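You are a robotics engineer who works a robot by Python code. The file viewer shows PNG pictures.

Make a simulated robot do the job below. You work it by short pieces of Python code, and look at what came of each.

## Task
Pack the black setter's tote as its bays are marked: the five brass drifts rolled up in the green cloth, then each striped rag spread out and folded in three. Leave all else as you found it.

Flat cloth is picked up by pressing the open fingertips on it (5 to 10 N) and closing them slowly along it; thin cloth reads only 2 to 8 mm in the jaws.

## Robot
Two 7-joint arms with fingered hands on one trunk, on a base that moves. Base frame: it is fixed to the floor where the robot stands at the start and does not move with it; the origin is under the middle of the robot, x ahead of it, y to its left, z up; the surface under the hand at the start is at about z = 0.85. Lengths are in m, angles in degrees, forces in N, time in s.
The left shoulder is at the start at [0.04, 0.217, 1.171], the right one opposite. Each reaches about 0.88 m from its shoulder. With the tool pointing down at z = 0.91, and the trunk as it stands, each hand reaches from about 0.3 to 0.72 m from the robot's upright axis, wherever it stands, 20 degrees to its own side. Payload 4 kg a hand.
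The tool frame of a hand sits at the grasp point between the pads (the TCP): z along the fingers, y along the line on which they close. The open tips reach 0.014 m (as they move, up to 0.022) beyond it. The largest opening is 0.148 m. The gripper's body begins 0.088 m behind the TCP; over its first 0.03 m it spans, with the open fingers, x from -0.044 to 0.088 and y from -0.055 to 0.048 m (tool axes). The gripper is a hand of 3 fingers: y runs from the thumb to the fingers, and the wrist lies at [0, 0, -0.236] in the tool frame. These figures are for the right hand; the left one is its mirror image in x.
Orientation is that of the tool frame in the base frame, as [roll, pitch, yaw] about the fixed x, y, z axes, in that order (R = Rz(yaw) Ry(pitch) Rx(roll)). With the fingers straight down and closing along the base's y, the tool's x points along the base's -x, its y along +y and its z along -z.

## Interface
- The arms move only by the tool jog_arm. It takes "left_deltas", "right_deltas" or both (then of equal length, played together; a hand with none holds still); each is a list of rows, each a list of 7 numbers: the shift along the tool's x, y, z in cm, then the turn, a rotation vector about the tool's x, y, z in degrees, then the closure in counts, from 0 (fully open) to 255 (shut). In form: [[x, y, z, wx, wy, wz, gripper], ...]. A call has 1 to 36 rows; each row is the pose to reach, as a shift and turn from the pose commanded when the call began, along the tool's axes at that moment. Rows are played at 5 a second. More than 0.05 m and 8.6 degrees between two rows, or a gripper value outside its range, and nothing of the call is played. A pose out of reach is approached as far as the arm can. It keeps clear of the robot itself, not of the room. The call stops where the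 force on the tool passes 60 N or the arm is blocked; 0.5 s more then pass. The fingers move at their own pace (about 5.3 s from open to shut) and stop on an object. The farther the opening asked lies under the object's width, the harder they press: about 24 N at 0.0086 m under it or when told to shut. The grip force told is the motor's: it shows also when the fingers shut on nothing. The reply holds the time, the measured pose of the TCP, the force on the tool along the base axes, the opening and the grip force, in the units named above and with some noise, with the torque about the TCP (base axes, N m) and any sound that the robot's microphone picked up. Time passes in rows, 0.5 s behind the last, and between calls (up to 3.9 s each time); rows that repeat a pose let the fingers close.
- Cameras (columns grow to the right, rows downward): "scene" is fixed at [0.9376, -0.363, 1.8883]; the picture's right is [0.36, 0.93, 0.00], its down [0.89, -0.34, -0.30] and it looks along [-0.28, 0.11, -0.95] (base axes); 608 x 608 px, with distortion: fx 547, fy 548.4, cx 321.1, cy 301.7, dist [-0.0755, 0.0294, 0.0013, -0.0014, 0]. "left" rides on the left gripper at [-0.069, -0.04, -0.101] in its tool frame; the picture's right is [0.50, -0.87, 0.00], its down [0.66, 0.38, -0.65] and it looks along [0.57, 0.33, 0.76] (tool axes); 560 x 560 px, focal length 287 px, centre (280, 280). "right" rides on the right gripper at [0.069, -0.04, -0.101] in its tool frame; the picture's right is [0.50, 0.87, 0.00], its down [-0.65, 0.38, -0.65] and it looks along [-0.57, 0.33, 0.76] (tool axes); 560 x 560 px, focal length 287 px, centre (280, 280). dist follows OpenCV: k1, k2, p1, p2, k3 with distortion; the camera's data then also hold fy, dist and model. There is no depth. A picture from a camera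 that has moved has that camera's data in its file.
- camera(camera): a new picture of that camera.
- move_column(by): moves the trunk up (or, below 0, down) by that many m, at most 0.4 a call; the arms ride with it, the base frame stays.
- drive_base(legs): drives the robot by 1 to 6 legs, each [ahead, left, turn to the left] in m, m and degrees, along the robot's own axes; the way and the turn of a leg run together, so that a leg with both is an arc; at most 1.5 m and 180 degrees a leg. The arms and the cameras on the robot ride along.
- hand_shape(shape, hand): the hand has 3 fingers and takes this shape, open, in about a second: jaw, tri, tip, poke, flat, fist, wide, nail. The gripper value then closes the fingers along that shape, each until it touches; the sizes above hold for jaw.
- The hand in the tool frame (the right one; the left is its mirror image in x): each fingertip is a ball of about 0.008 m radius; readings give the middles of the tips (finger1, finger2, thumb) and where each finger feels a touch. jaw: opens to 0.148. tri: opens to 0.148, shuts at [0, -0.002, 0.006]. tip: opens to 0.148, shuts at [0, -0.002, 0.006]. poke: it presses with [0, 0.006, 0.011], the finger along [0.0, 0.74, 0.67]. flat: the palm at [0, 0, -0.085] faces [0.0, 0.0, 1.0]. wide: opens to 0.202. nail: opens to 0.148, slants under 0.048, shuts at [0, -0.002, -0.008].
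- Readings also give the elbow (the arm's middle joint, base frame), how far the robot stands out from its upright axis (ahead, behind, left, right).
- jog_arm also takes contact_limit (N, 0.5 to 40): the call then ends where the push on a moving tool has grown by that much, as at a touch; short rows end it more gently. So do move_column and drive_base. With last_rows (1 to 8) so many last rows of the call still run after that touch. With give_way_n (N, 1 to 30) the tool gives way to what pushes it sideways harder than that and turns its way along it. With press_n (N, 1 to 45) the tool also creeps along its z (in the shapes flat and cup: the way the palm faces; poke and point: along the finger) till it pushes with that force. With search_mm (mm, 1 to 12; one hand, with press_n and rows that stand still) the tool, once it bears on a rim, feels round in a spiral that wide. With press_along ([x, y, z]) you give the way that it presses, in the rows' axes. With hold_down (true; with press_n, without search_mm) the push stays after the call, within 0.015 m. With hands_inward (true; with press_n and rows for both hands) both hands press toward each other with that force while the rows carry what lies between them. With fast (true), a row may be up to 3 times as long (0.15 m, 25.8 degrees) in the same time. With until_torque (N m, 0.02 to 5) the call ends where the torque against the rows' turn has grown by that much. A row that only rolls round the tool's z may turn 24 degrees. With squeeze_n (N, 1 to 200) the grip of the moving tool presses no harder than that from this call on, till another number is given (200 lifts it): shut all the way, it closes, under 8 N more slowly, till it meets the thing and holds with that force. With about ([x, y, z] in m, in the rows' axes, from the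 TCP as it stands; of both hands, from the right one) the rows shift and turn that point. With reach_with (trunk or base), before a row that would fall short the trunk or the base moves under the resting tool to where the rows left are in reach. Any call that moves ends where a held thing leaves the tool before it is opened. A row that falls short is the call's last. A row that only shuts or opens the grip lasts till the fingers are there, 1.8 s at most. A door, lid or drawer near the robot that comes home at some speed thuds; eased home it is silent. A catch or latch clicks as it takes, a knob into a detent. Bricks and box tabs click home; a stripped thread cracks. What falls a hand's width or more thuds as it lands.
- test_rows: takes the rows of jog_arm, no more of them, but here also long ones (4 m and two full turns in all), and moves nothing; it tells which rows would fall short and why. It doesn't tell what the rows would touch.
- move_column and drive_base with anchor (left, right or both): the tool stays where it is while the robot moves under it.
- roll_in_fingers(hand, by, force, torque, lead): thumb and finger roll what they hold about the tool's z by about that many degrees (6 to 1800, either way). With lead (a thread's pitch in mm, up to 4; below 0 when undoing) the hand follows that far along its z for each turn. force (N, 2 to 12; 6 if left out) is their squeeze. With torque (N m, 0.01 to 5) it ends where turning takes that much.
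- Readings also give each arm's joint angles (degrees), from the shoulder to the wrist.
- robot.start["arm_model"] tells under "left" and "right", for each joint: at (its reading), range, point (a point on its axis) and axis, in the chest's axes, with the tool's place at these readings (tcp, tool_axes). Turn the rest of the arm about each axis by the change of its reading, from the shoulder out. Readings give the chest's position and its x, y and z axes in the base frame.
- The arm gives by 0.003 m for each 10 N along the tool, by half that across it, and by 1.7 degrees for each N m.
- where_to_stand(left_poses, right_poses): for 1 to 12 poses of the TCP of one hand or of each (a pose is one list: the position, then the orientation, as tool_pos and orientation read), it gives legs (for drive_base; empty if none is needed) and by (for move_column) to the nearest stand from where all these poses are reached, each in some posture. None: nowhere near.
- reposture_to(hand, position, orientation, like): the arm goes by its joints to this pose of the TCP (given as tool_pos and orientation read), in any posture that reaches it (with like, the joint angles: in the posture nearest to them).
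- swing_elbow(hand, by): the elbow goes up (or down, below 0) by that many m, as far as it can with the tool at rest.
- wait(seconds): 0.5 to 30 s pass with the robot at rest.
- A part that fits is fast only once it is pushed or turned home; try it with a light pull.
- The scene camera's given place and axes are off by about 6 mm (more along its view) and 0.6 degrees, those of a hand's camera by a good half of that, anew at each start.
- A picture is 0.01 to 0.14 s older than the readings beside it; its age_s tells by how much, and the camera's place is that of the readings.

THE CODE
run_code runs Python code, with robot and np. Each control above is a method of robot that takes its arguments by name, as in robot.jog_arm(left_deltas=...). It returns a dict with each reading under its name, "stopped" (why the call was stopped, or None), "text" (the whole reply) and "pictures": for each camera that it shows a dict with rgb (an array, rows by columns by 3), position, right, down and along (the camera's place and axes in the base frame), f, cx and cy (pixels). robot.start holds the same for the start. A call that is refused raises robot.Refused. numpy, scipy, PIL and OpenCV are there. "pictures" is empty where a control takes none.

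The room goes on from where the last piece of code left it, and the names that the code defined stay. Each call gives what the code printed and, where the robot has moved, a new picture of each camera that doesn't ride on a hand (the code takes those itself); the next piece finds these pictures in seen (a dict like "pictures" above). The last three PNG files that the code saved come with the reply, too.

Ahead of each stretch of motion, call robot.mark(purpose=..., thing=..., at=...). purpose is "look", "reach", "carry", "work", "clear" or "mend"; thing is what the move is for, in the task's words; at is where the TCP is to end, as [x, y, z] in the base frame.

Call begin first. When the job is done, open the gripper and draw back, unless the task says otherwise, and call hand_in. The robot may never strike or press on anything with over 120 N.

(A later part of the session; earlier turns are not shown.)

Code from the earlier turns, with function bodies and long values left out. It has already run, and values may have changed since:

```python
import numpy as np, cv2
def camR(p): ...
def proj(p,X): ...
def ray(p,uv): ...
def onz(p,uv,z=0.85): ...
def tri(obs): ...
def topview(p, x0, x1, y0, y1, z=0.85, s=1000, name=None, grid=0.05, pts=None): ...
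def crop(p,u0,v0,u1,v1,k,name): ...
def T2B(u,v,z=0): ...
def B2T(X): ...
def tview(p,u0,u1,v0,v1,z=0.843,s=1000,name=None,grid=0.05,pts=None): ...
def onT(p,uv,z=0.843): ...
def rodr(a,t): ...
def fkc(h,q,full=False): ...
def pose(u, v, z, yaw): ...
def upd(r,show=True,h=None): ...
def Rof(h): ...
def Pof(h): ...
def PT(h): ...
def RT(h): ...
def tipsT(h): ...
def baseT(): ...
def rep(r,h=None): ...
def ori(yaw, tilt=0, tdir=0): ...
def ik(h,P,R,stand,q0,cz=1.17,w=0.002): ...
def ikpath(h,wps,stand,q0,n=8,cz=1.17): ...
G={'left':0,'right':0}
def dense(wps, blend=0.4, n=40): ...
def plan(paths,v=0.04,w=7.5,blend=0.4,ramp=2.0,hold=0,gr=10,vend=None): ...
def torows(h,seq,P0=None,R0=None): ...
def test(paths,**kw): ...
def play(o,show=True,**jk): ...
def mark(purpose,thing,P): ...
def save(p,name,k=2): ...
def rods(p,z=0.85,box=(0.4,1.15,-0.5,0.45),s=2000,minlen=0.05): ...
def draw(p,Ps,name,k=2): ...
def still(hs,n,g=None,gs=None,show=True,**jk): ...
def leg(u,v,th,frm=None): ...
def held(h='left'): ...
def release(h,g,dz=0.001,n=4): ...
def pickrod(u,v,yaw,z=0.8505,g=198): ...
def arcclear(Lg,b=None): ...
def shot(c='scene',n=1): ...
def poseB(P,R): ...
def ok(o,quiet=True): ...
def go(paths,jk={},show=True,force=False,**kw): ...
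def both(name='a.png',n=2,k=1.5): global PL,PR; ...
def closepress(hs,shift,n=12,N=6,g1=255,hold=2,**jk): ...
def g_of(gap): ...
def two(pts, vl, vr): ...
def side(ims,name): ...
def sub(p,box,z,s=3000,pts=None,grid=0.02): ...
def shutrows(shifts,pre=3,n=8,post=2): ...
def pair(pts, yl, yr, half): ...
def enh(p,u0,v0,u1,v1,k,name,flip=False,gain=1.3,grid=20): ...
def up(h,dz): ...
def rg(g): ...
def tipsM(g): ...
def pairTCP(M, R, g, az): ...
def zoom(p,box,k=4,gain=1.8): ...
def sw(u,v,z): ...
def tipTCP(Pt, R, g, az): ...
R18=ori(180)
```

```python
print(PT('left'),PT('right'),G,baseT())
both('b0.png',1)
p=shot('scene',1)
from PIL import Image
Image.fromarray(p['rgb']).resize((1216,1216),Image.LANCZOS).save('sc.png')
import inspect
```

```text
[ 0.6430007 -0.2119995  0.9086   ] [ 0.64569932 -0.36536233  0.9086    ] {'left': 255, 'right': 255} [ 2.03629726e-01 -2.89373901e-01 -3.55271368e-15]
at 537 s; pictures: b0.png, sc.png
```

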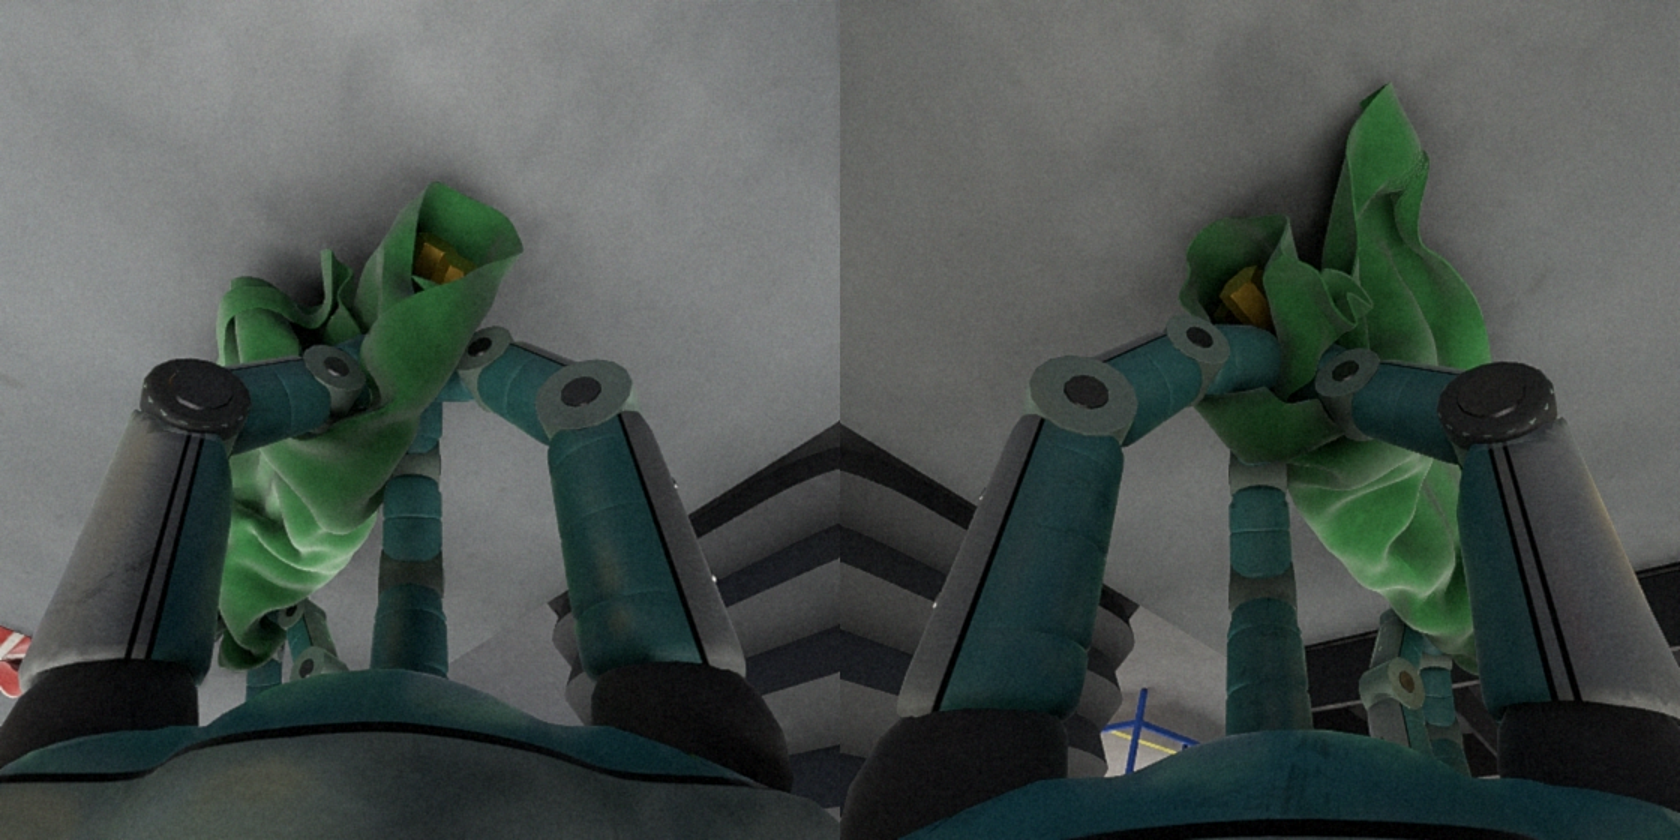

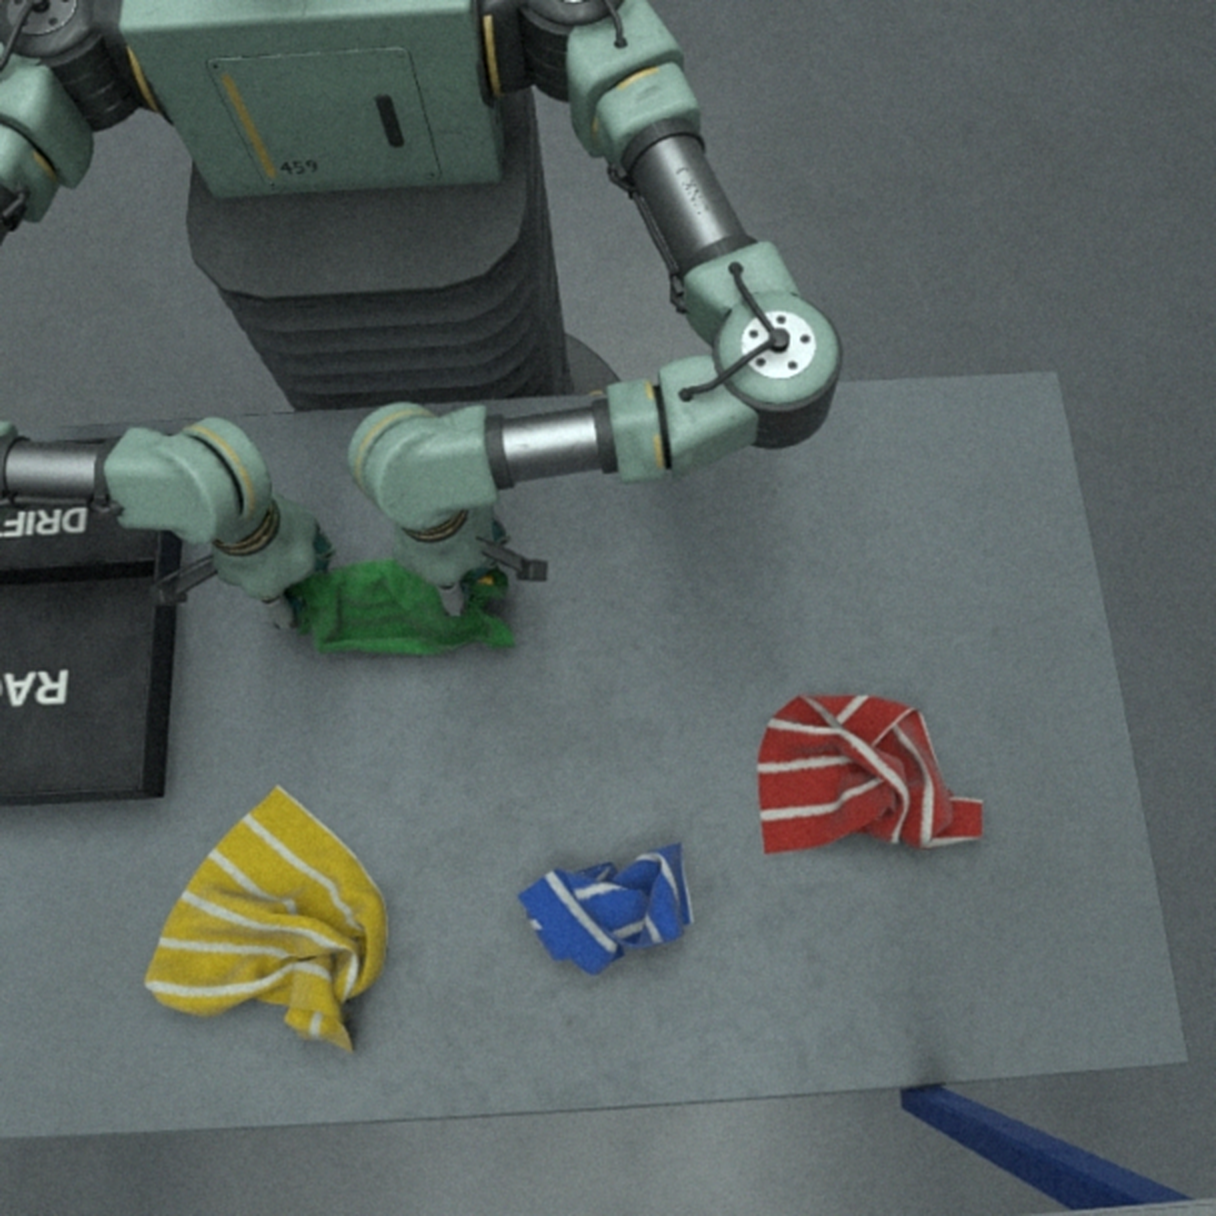

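```python
mark('carry','drifts rolled up in the green cloth',(0.60,-0.29,1.0))
pl,pr=PT('left'),PT('right')
r=go({'left':[(pl+[0,0,0.045],R18,255),(pl+[-0.04,0,0.092],R18,255)],'right':[(pr+[0,0,0.045],R18,255),(pr+[-0.04,0,0.092],R18,255)]},v=0.008,ramp=3,hold=3)
print(r['stopped'])
both('b0.png',2)
p=shot('scene',3)
zoom(p,(100,230,300,380),6,1.3).save('z.png') if hasattr(zoom(p,(100,230,300,380),6,1.3),'save') else None
```

```text
t 541.6 stopped: None | base [ 0.204 -0.289 -0.   ] chest z 1.1677
  left P [ 0.6027 -0.2121  1.0003] z [-0. -0. -1.] yaw 179.9 F [-0.3 -0.5 -4.3] gap 0.0133 grip 23.8 q [98.5, 27.1, -86.6, 118.8, -117.2, 113.2, 55.1]
  right P [ 0.6054 -0.3659  1.0005] z [-0.  0. -1.] yaw 179.8 F [ 0.3  0.2 -5. ] gap 0.0111 grip 23.6 q [97.9, 26.9, -85.9, 118.0, -118.0, 114.1, 54.0]
   > left_mean force: [-0.25, -0.41, -4.29]
   > right_mean force: [0.18, -0.18, -4.84]
   > left joints allow a turn about the tool's z of: [230.0, -150.0]
   > right joints allow a turn about the tool's z of: [150.0, -230.0]
None
at 542 s; pictures: scene, b0.png
```

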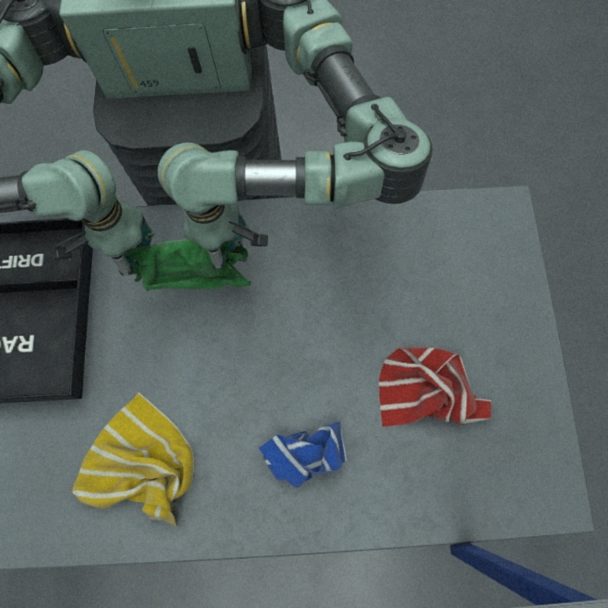

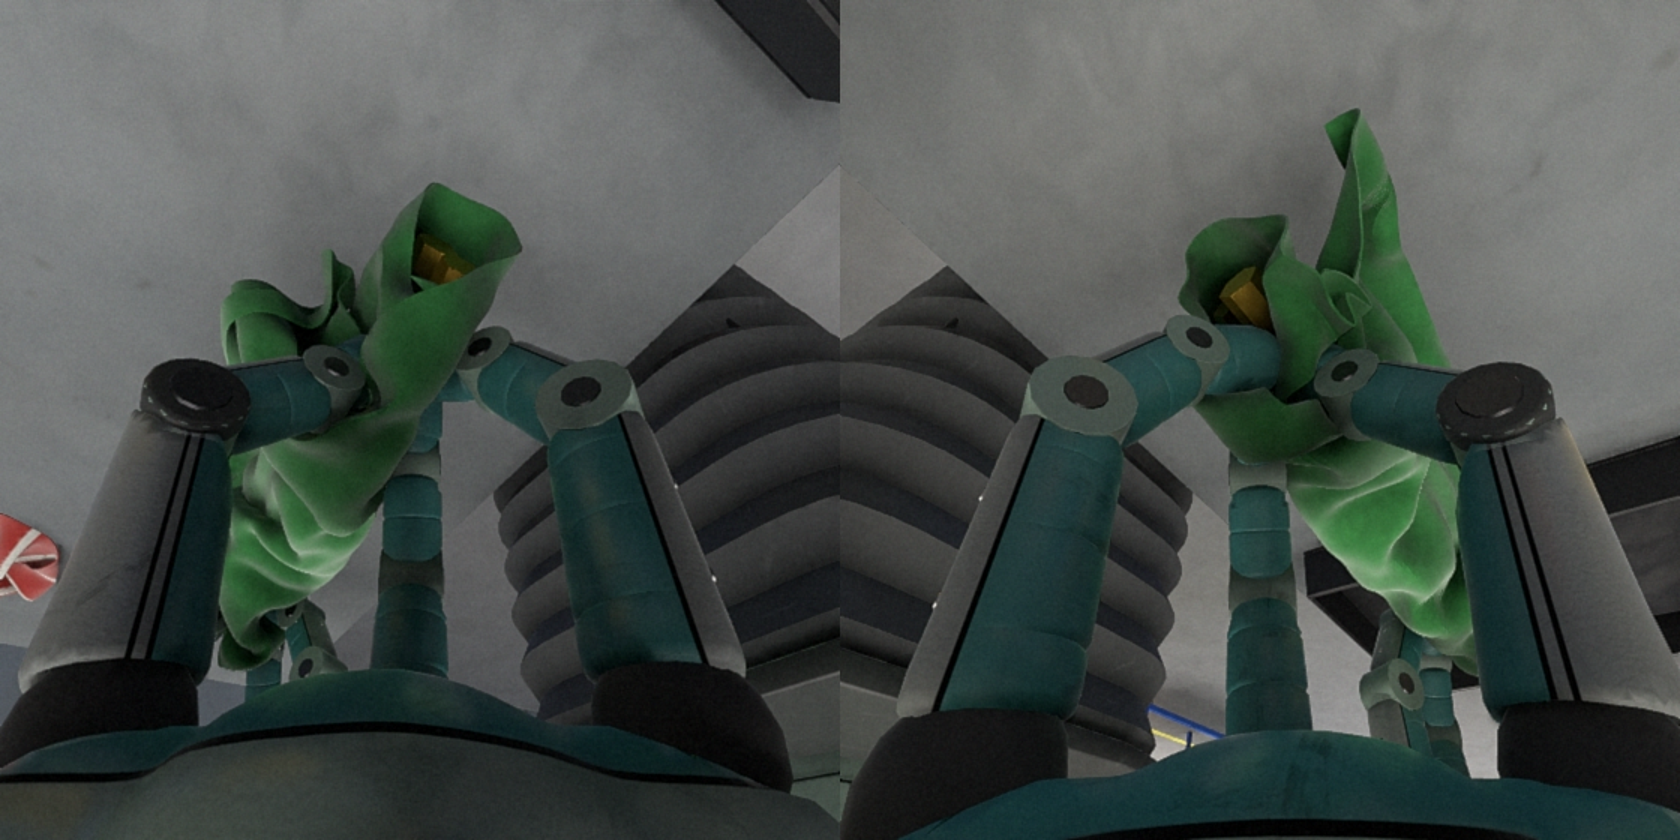

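```python
p=shot('scene',8)
Image.fromarray(zoom(p,(110,215,280,310),9,1.6)).save('z.png')
PL=shot('left',4);PR=shot('right',4)
Image.fromarray(np.concatenate([zoom(PR,(120,90,380,470),3,1.6),zoom(PL,(200,50,460,430),3,1.6)],1)).save('z2.png')
```

```text
at 542 s; pictures: z.png, z2.png
```

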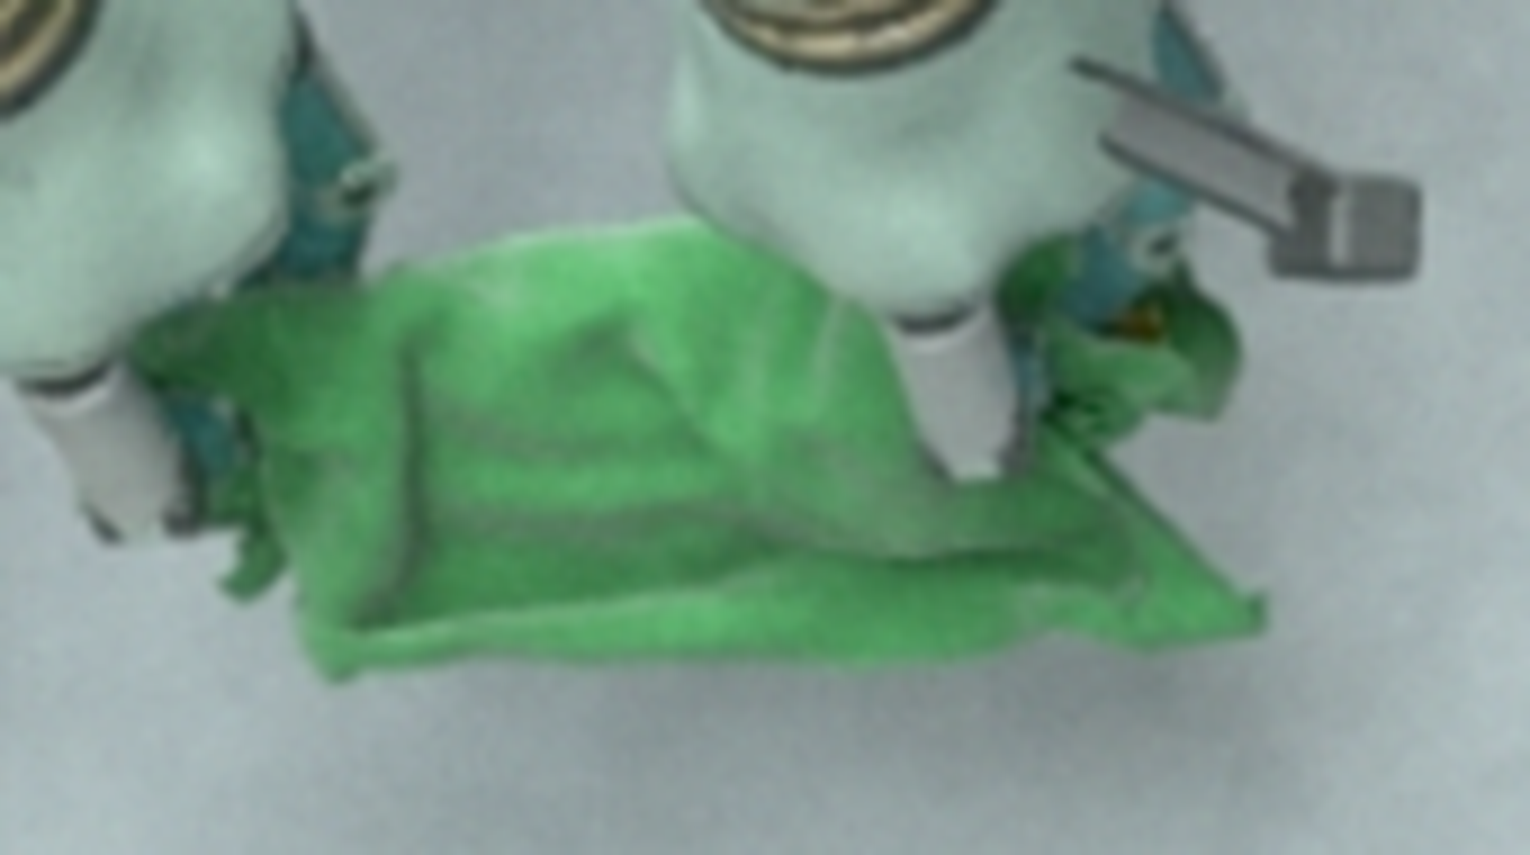

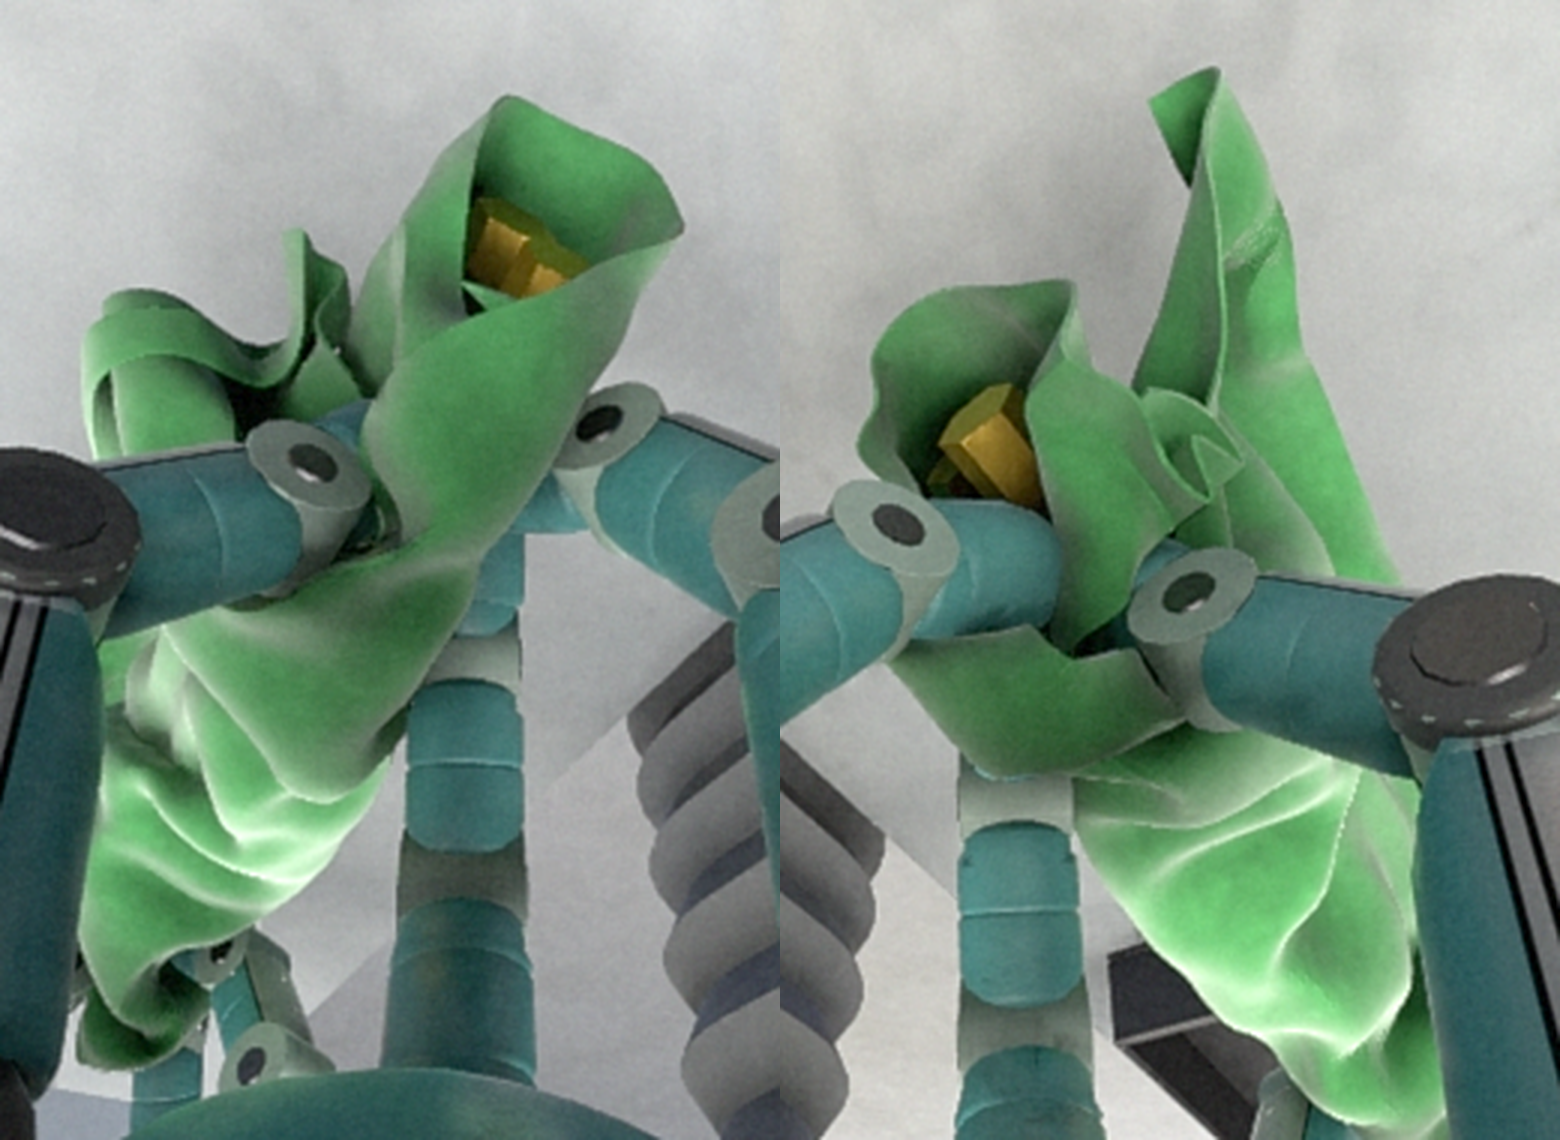

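```python
mark('mend','drifts rolled up in the green cloth',(0.655,-0.135,0.885))
L=leg(0.204,-0.135,0);print(L,arcclear(L))
r=upd(robot.drive_base(legs=[L]))
print(r['stopped'])
pl,pr=PT('left'),PT('right');print(pl,pr,baseT())
```

```text
[0.0003702736740718486, 0.1543739009593429, 3.552713678800501e-15] [0.02 0.02 0.02 0.02 0.02 0.02 0.02 0.02 0.02 0.02 0.02]
t 543.9 stopped: None | base [ 0.2   -0.135 -0.4  ] chest z 1.1677
  left P [ 0.6033 -0.0557  1.0003] z [-0. -0. -1.] yaw 179.8 F [-0.2 -0.6 -4.4] gap 0.0133 grip 23.9 q [98.5, 27.1, -86.6, 118.8, -117.2, 113.2, 55.1]
  right P [ 0.6061 -0.2094  1.0004] z [-0.    0.01 -1.  ] yaw 179.8 F [-0.3  0.1 -4.8] gap 0.0111 grip 23.7 q [97.9, 26.8, -85.9, 118.0, -118.0, 114.1, 54.0]
None
[ 0.60327914 -0.05569353  1.0003    ] [ 0.60609871 -0.20943763  1.0004    ] [ 0.19968015 -0.13504406 -0.4       ]
at 544 s; pictures: scene
```

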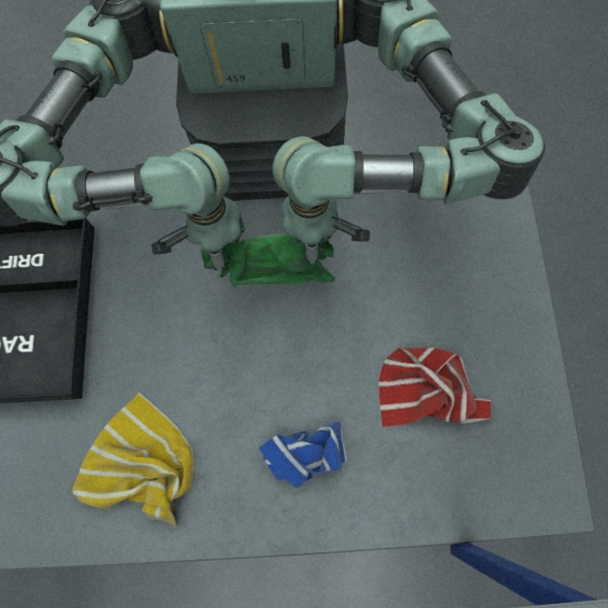

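```python
pl,pr=PT('left'),PT('right')
pts=[(0.69,0.93,0,255),(0.685,0.905,0,255),(0.657,0.896,0,255),(0.655,0.884,0,255)]
r=go(two(pts,pl[1],pr[1]),v=[0.016,0.012,0.008,0.005],ramp=2,hold=1)
if not r['stopped'] :
    r=go(two([(0.655,0.882,0,190),(0.655,0.886,0,165)],pl[1],pr[1]),gr=10,ramp=0.5,hold=2)
both('b0.png',2)
```

```text
t 547.6 stopped: None | base [ 0.2   -0.135 -0.4  ] chest z 1.1679
  left P [ 0.6558 -0.0555  0.8887] z [ 0. -0. -1.] yaw 179.9 F [1.  0.8 5.6] gap 0.0133 grip 24.5 q [87.5, 25.8, -94.6, 108.2, -126.4, 102.8, 50.7]
  right P [ 0.6554 -0.2088  0.8876] z [ 0.01 -0.01 -1.  ] yaw 179.9 F [ 0.8 -0.7  2.9] gap 0.0112 grip 23.8 q [87.0, 25.3, -94.1, 108.0, -127.4, 103.8, 50.3]
   > left joints allow a turn about the tool's z of: [230.0, -150.0]
   > right joints allow a turn about the tool's z of: [150.0, -230.0]
t 551.5 stopped: None | base [ 0.2   -0.135 -0.4  ] chest z 1.1678
  left P [ 0.6534 -0.0553  0.8813] z [-0.01  0.   -1.  ] yaw 179.9 F [-0.5 -0.2  0.2] gap 0.051 grip 0.0 q [86.9, 25.6, -95.0, 108.1, -126.6, 102.6, 51.0]
  right P [ 0.6542 -0.2095  0.8826] z [-0.  0. -1.] yaw 179.9 F [-0.4 -0.7  0.2] gap 0.0517 grip 0.0 q [86.5, 25.5, -94.2, 107.9, -127.3, 103.4, 50.2]
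   > left_mean force: [-0.52, 0.0, 0.17]
   > right_mean force: [-0.51, -0.41, 0.21]
   > left joints allow a turn about the tool's z of: [230.0, -150.0]
   > right joints allow a turn about the tool's z of: [150.0, -230.0]
at 552 s; pictures: scene, b0.png
```

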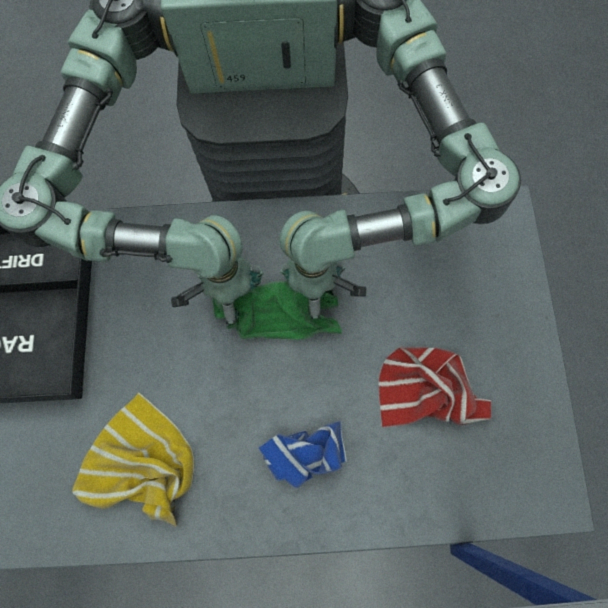

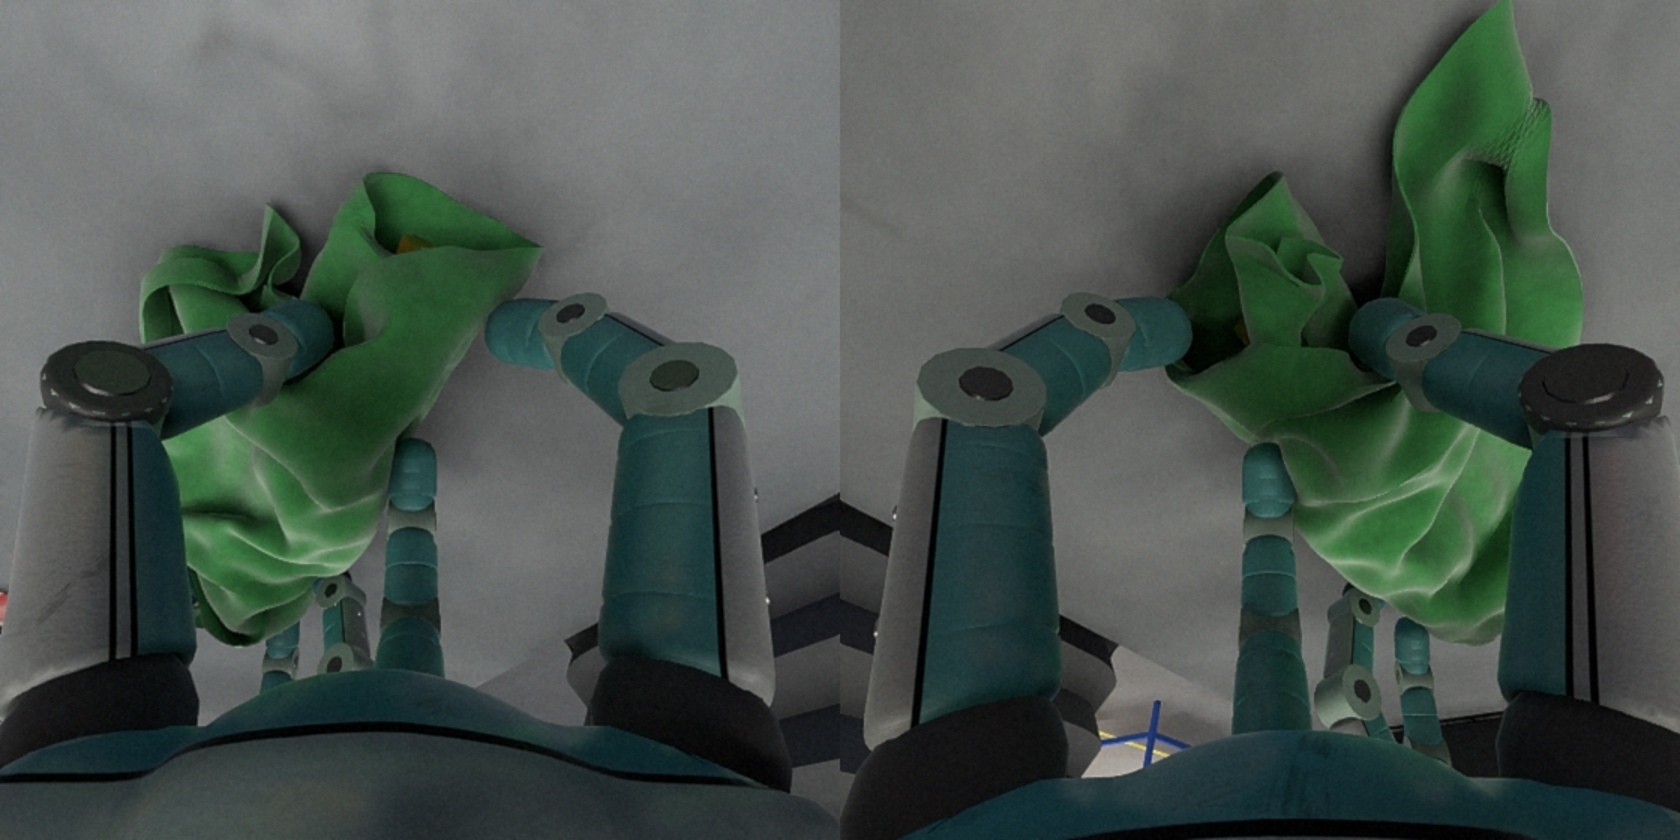

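```python
mark('mend','green cloth',(0.70,0.03,0.95))
r=go({'left':[((0.66,-0.035,0.897),R18,170),((0.68,0.02,0.935),R18,185),((0.70,0.035,0.95),R18,190)],'right':[((0.66,-0.23,0.897),R18,170),((0.68,-0.28,0.935),R18,185),((0.70,-0.295,0.95),R18,190)]},v=0.02,hold=1)
both('b0.png',2)
p=shot('scene',8)
tview(p,0.58,0.80,-0.32,0.06,z=0.86,s=4000,name='t.png')
```

```text
t 553.8 stopped: None | base [ 0.2   -0.135 -0.4  ] chest z 1.1678
  left P [0.6998 0.035  0.9498] z [ 0.  0. -1.] yaw -179.6 F [-0.   0.1 -0.1] gap 0.0374 grip 0.1 q [96.1, 36.4, -95.2, 102.9, -119.5, 105.9, 33.3]
  right P [ 0.7004 -0.2951  0.9497] z [-0.    0.01 -1.  ] yaw -179.7 F [-0.5 -0.6  1.1] gap 0.0374 grip 0.0 q [95.3, 35.7, -94.1, 101.9, -119.6, 106.3, 31.7]
   > left joints allow a turn about the tool's z of: [210.0, -170.0]
   > right joints allow a turn about the tool's z of: [170.0, -210.0]
at 554 s; pictures: scene, b0.png, t.png
```

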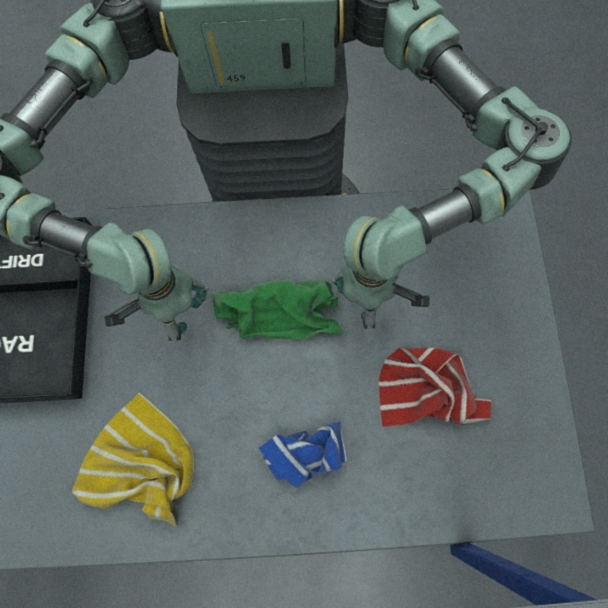

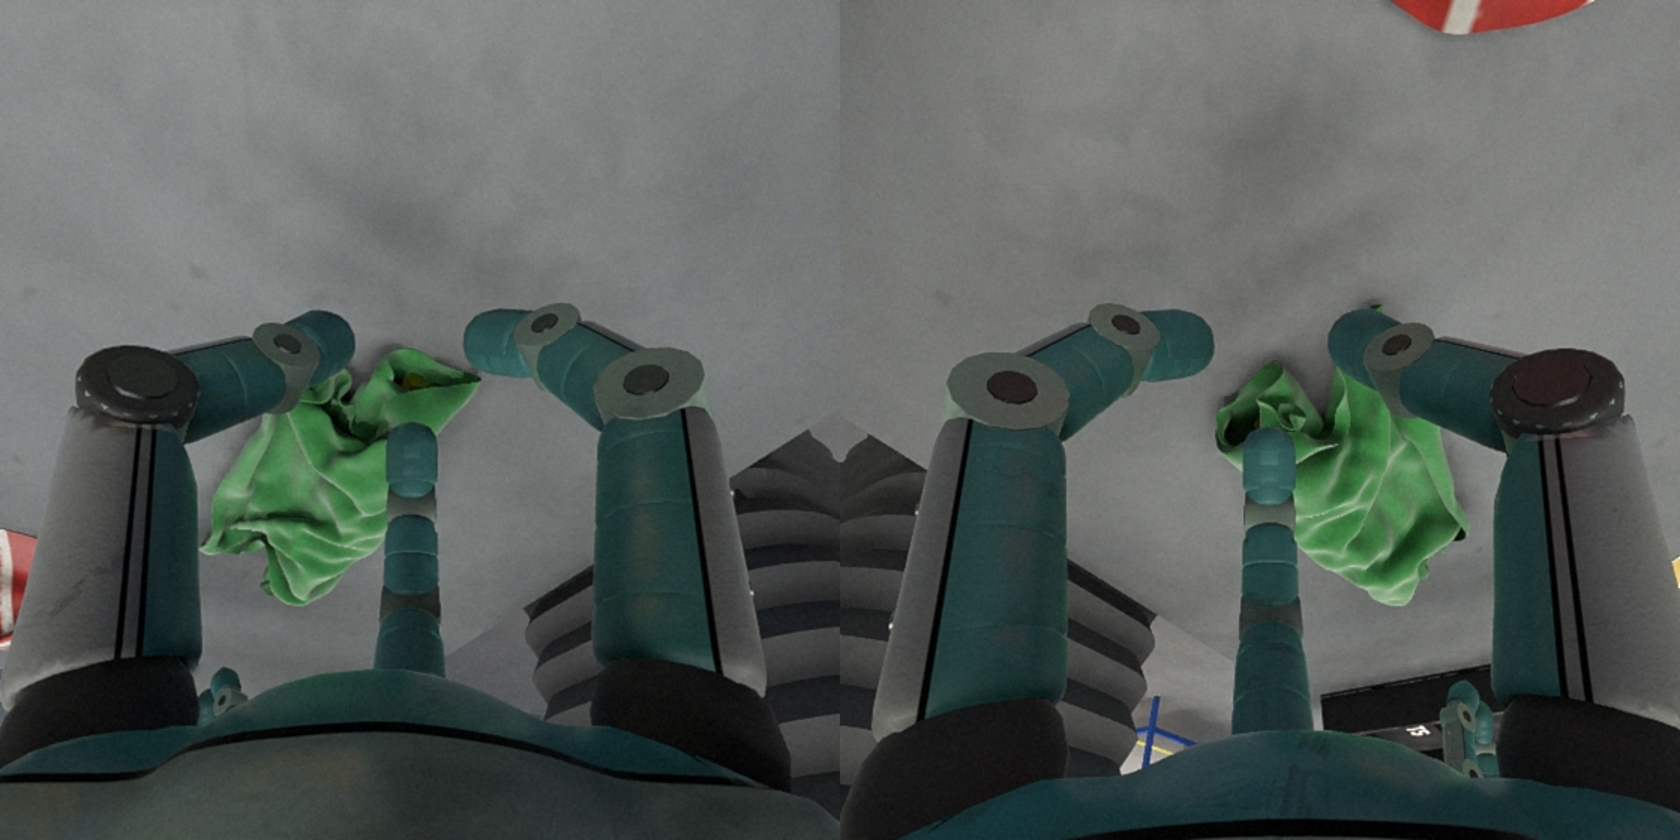

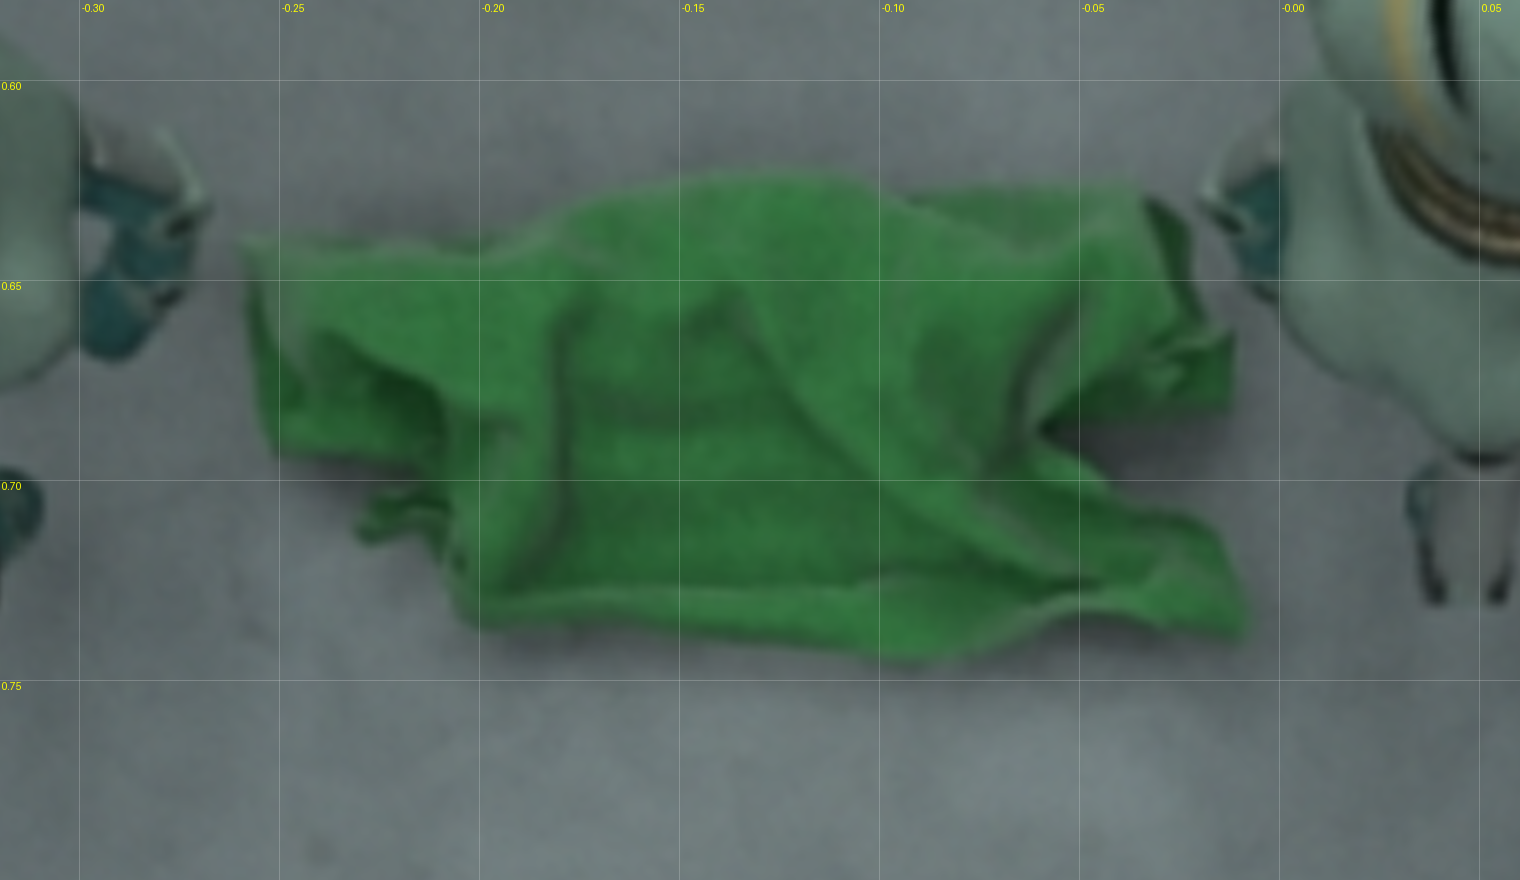

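```python
mark('mend','green cloth',(0.73,-0.018,0.87))
r=go({'left':[((0.731,-0.018,0.895),R18,192)],'right':[((0.724,-0.226,0.90),R18,192)]},v=0.022,hold=1)
both('b0.png',3)
print(tipsT('left'),tipsT('right'))
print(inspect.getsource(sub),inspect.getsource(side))
```

```text
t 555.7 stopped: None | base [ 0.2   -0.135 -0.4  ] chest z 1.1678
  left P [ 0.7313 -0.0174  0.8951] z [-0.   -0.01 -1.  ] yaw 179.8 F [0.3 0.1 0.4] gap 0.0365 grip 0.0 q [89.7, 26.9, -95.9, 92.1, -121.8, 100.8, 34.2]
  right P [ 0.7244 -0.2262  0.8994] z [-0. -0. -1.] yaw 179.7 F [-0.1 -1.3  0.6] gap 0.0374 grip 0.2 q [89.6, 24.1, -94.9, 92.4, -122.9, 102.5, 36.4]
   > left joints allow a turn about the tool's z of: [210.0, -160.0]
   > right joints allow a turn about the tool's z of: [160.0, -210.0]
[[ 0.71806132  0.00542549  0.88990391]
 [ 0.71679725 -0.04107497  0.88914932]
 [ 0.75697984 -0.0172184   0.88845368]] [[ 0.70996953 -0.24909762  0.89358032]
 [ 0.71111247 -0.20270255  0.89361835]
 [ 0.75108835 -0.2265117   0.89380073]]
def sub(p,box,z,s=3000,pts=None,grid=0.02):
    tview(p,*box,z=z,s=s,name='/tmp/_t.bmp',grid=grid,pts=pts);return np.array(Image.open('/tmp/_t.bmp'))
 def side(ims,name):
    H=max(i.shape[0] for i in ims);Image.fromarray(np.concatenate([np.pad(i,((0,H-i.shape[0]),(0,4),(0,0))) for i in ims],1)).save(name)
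at 556 s; pictures: scene, b0.png
```

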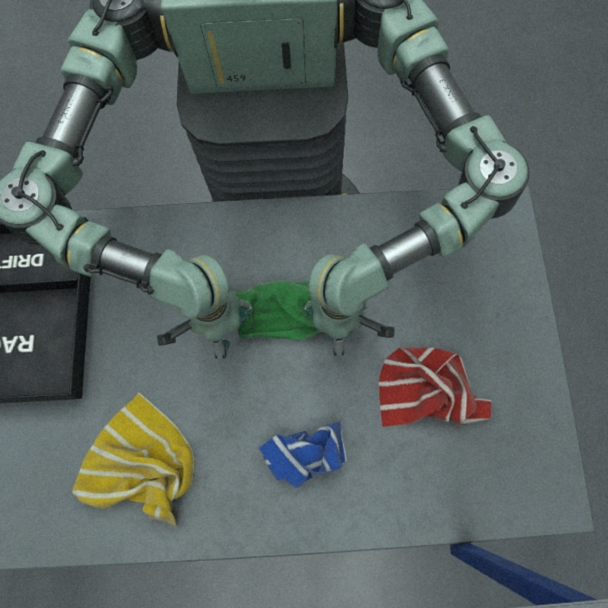

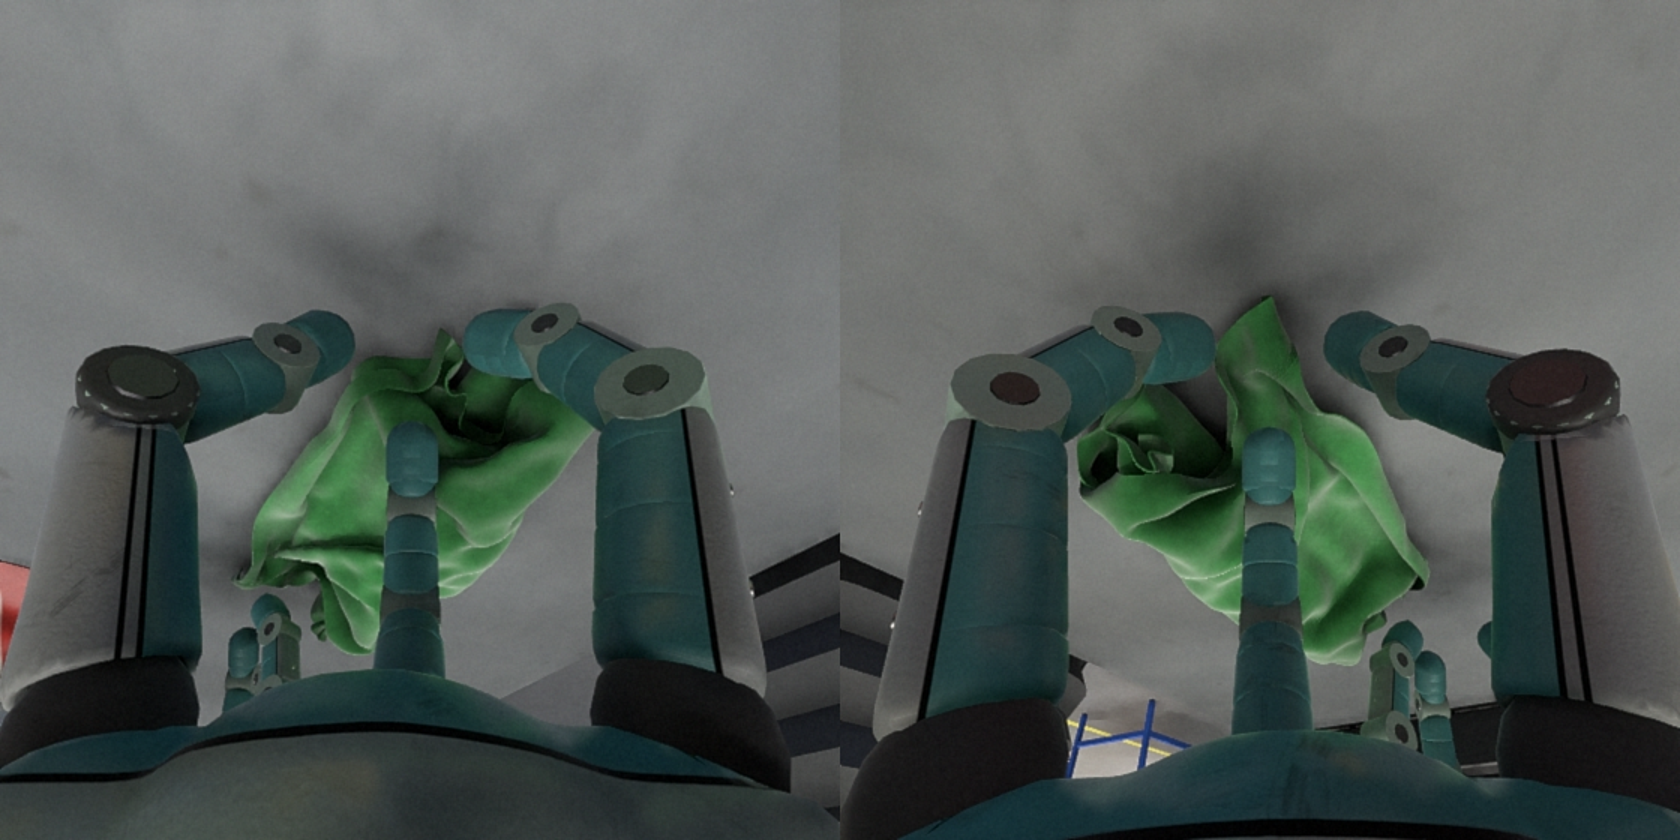

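```python
Image.fromarray(np.concatenate([zoom(PR,(200,190,400,340),5,1.8),zoom(PL,(150,180,350,330),5,1.8)],1)).save('z2.png')
side([sub(PR,(0.65,0.78,-0.28,-0.15),0.856,5500),sub(PL,(0.65,0.78,-0.08,0.05),0.853,5500)],'t.png')
```

```text
at 556 s; pictures: z2.png, t.png
```

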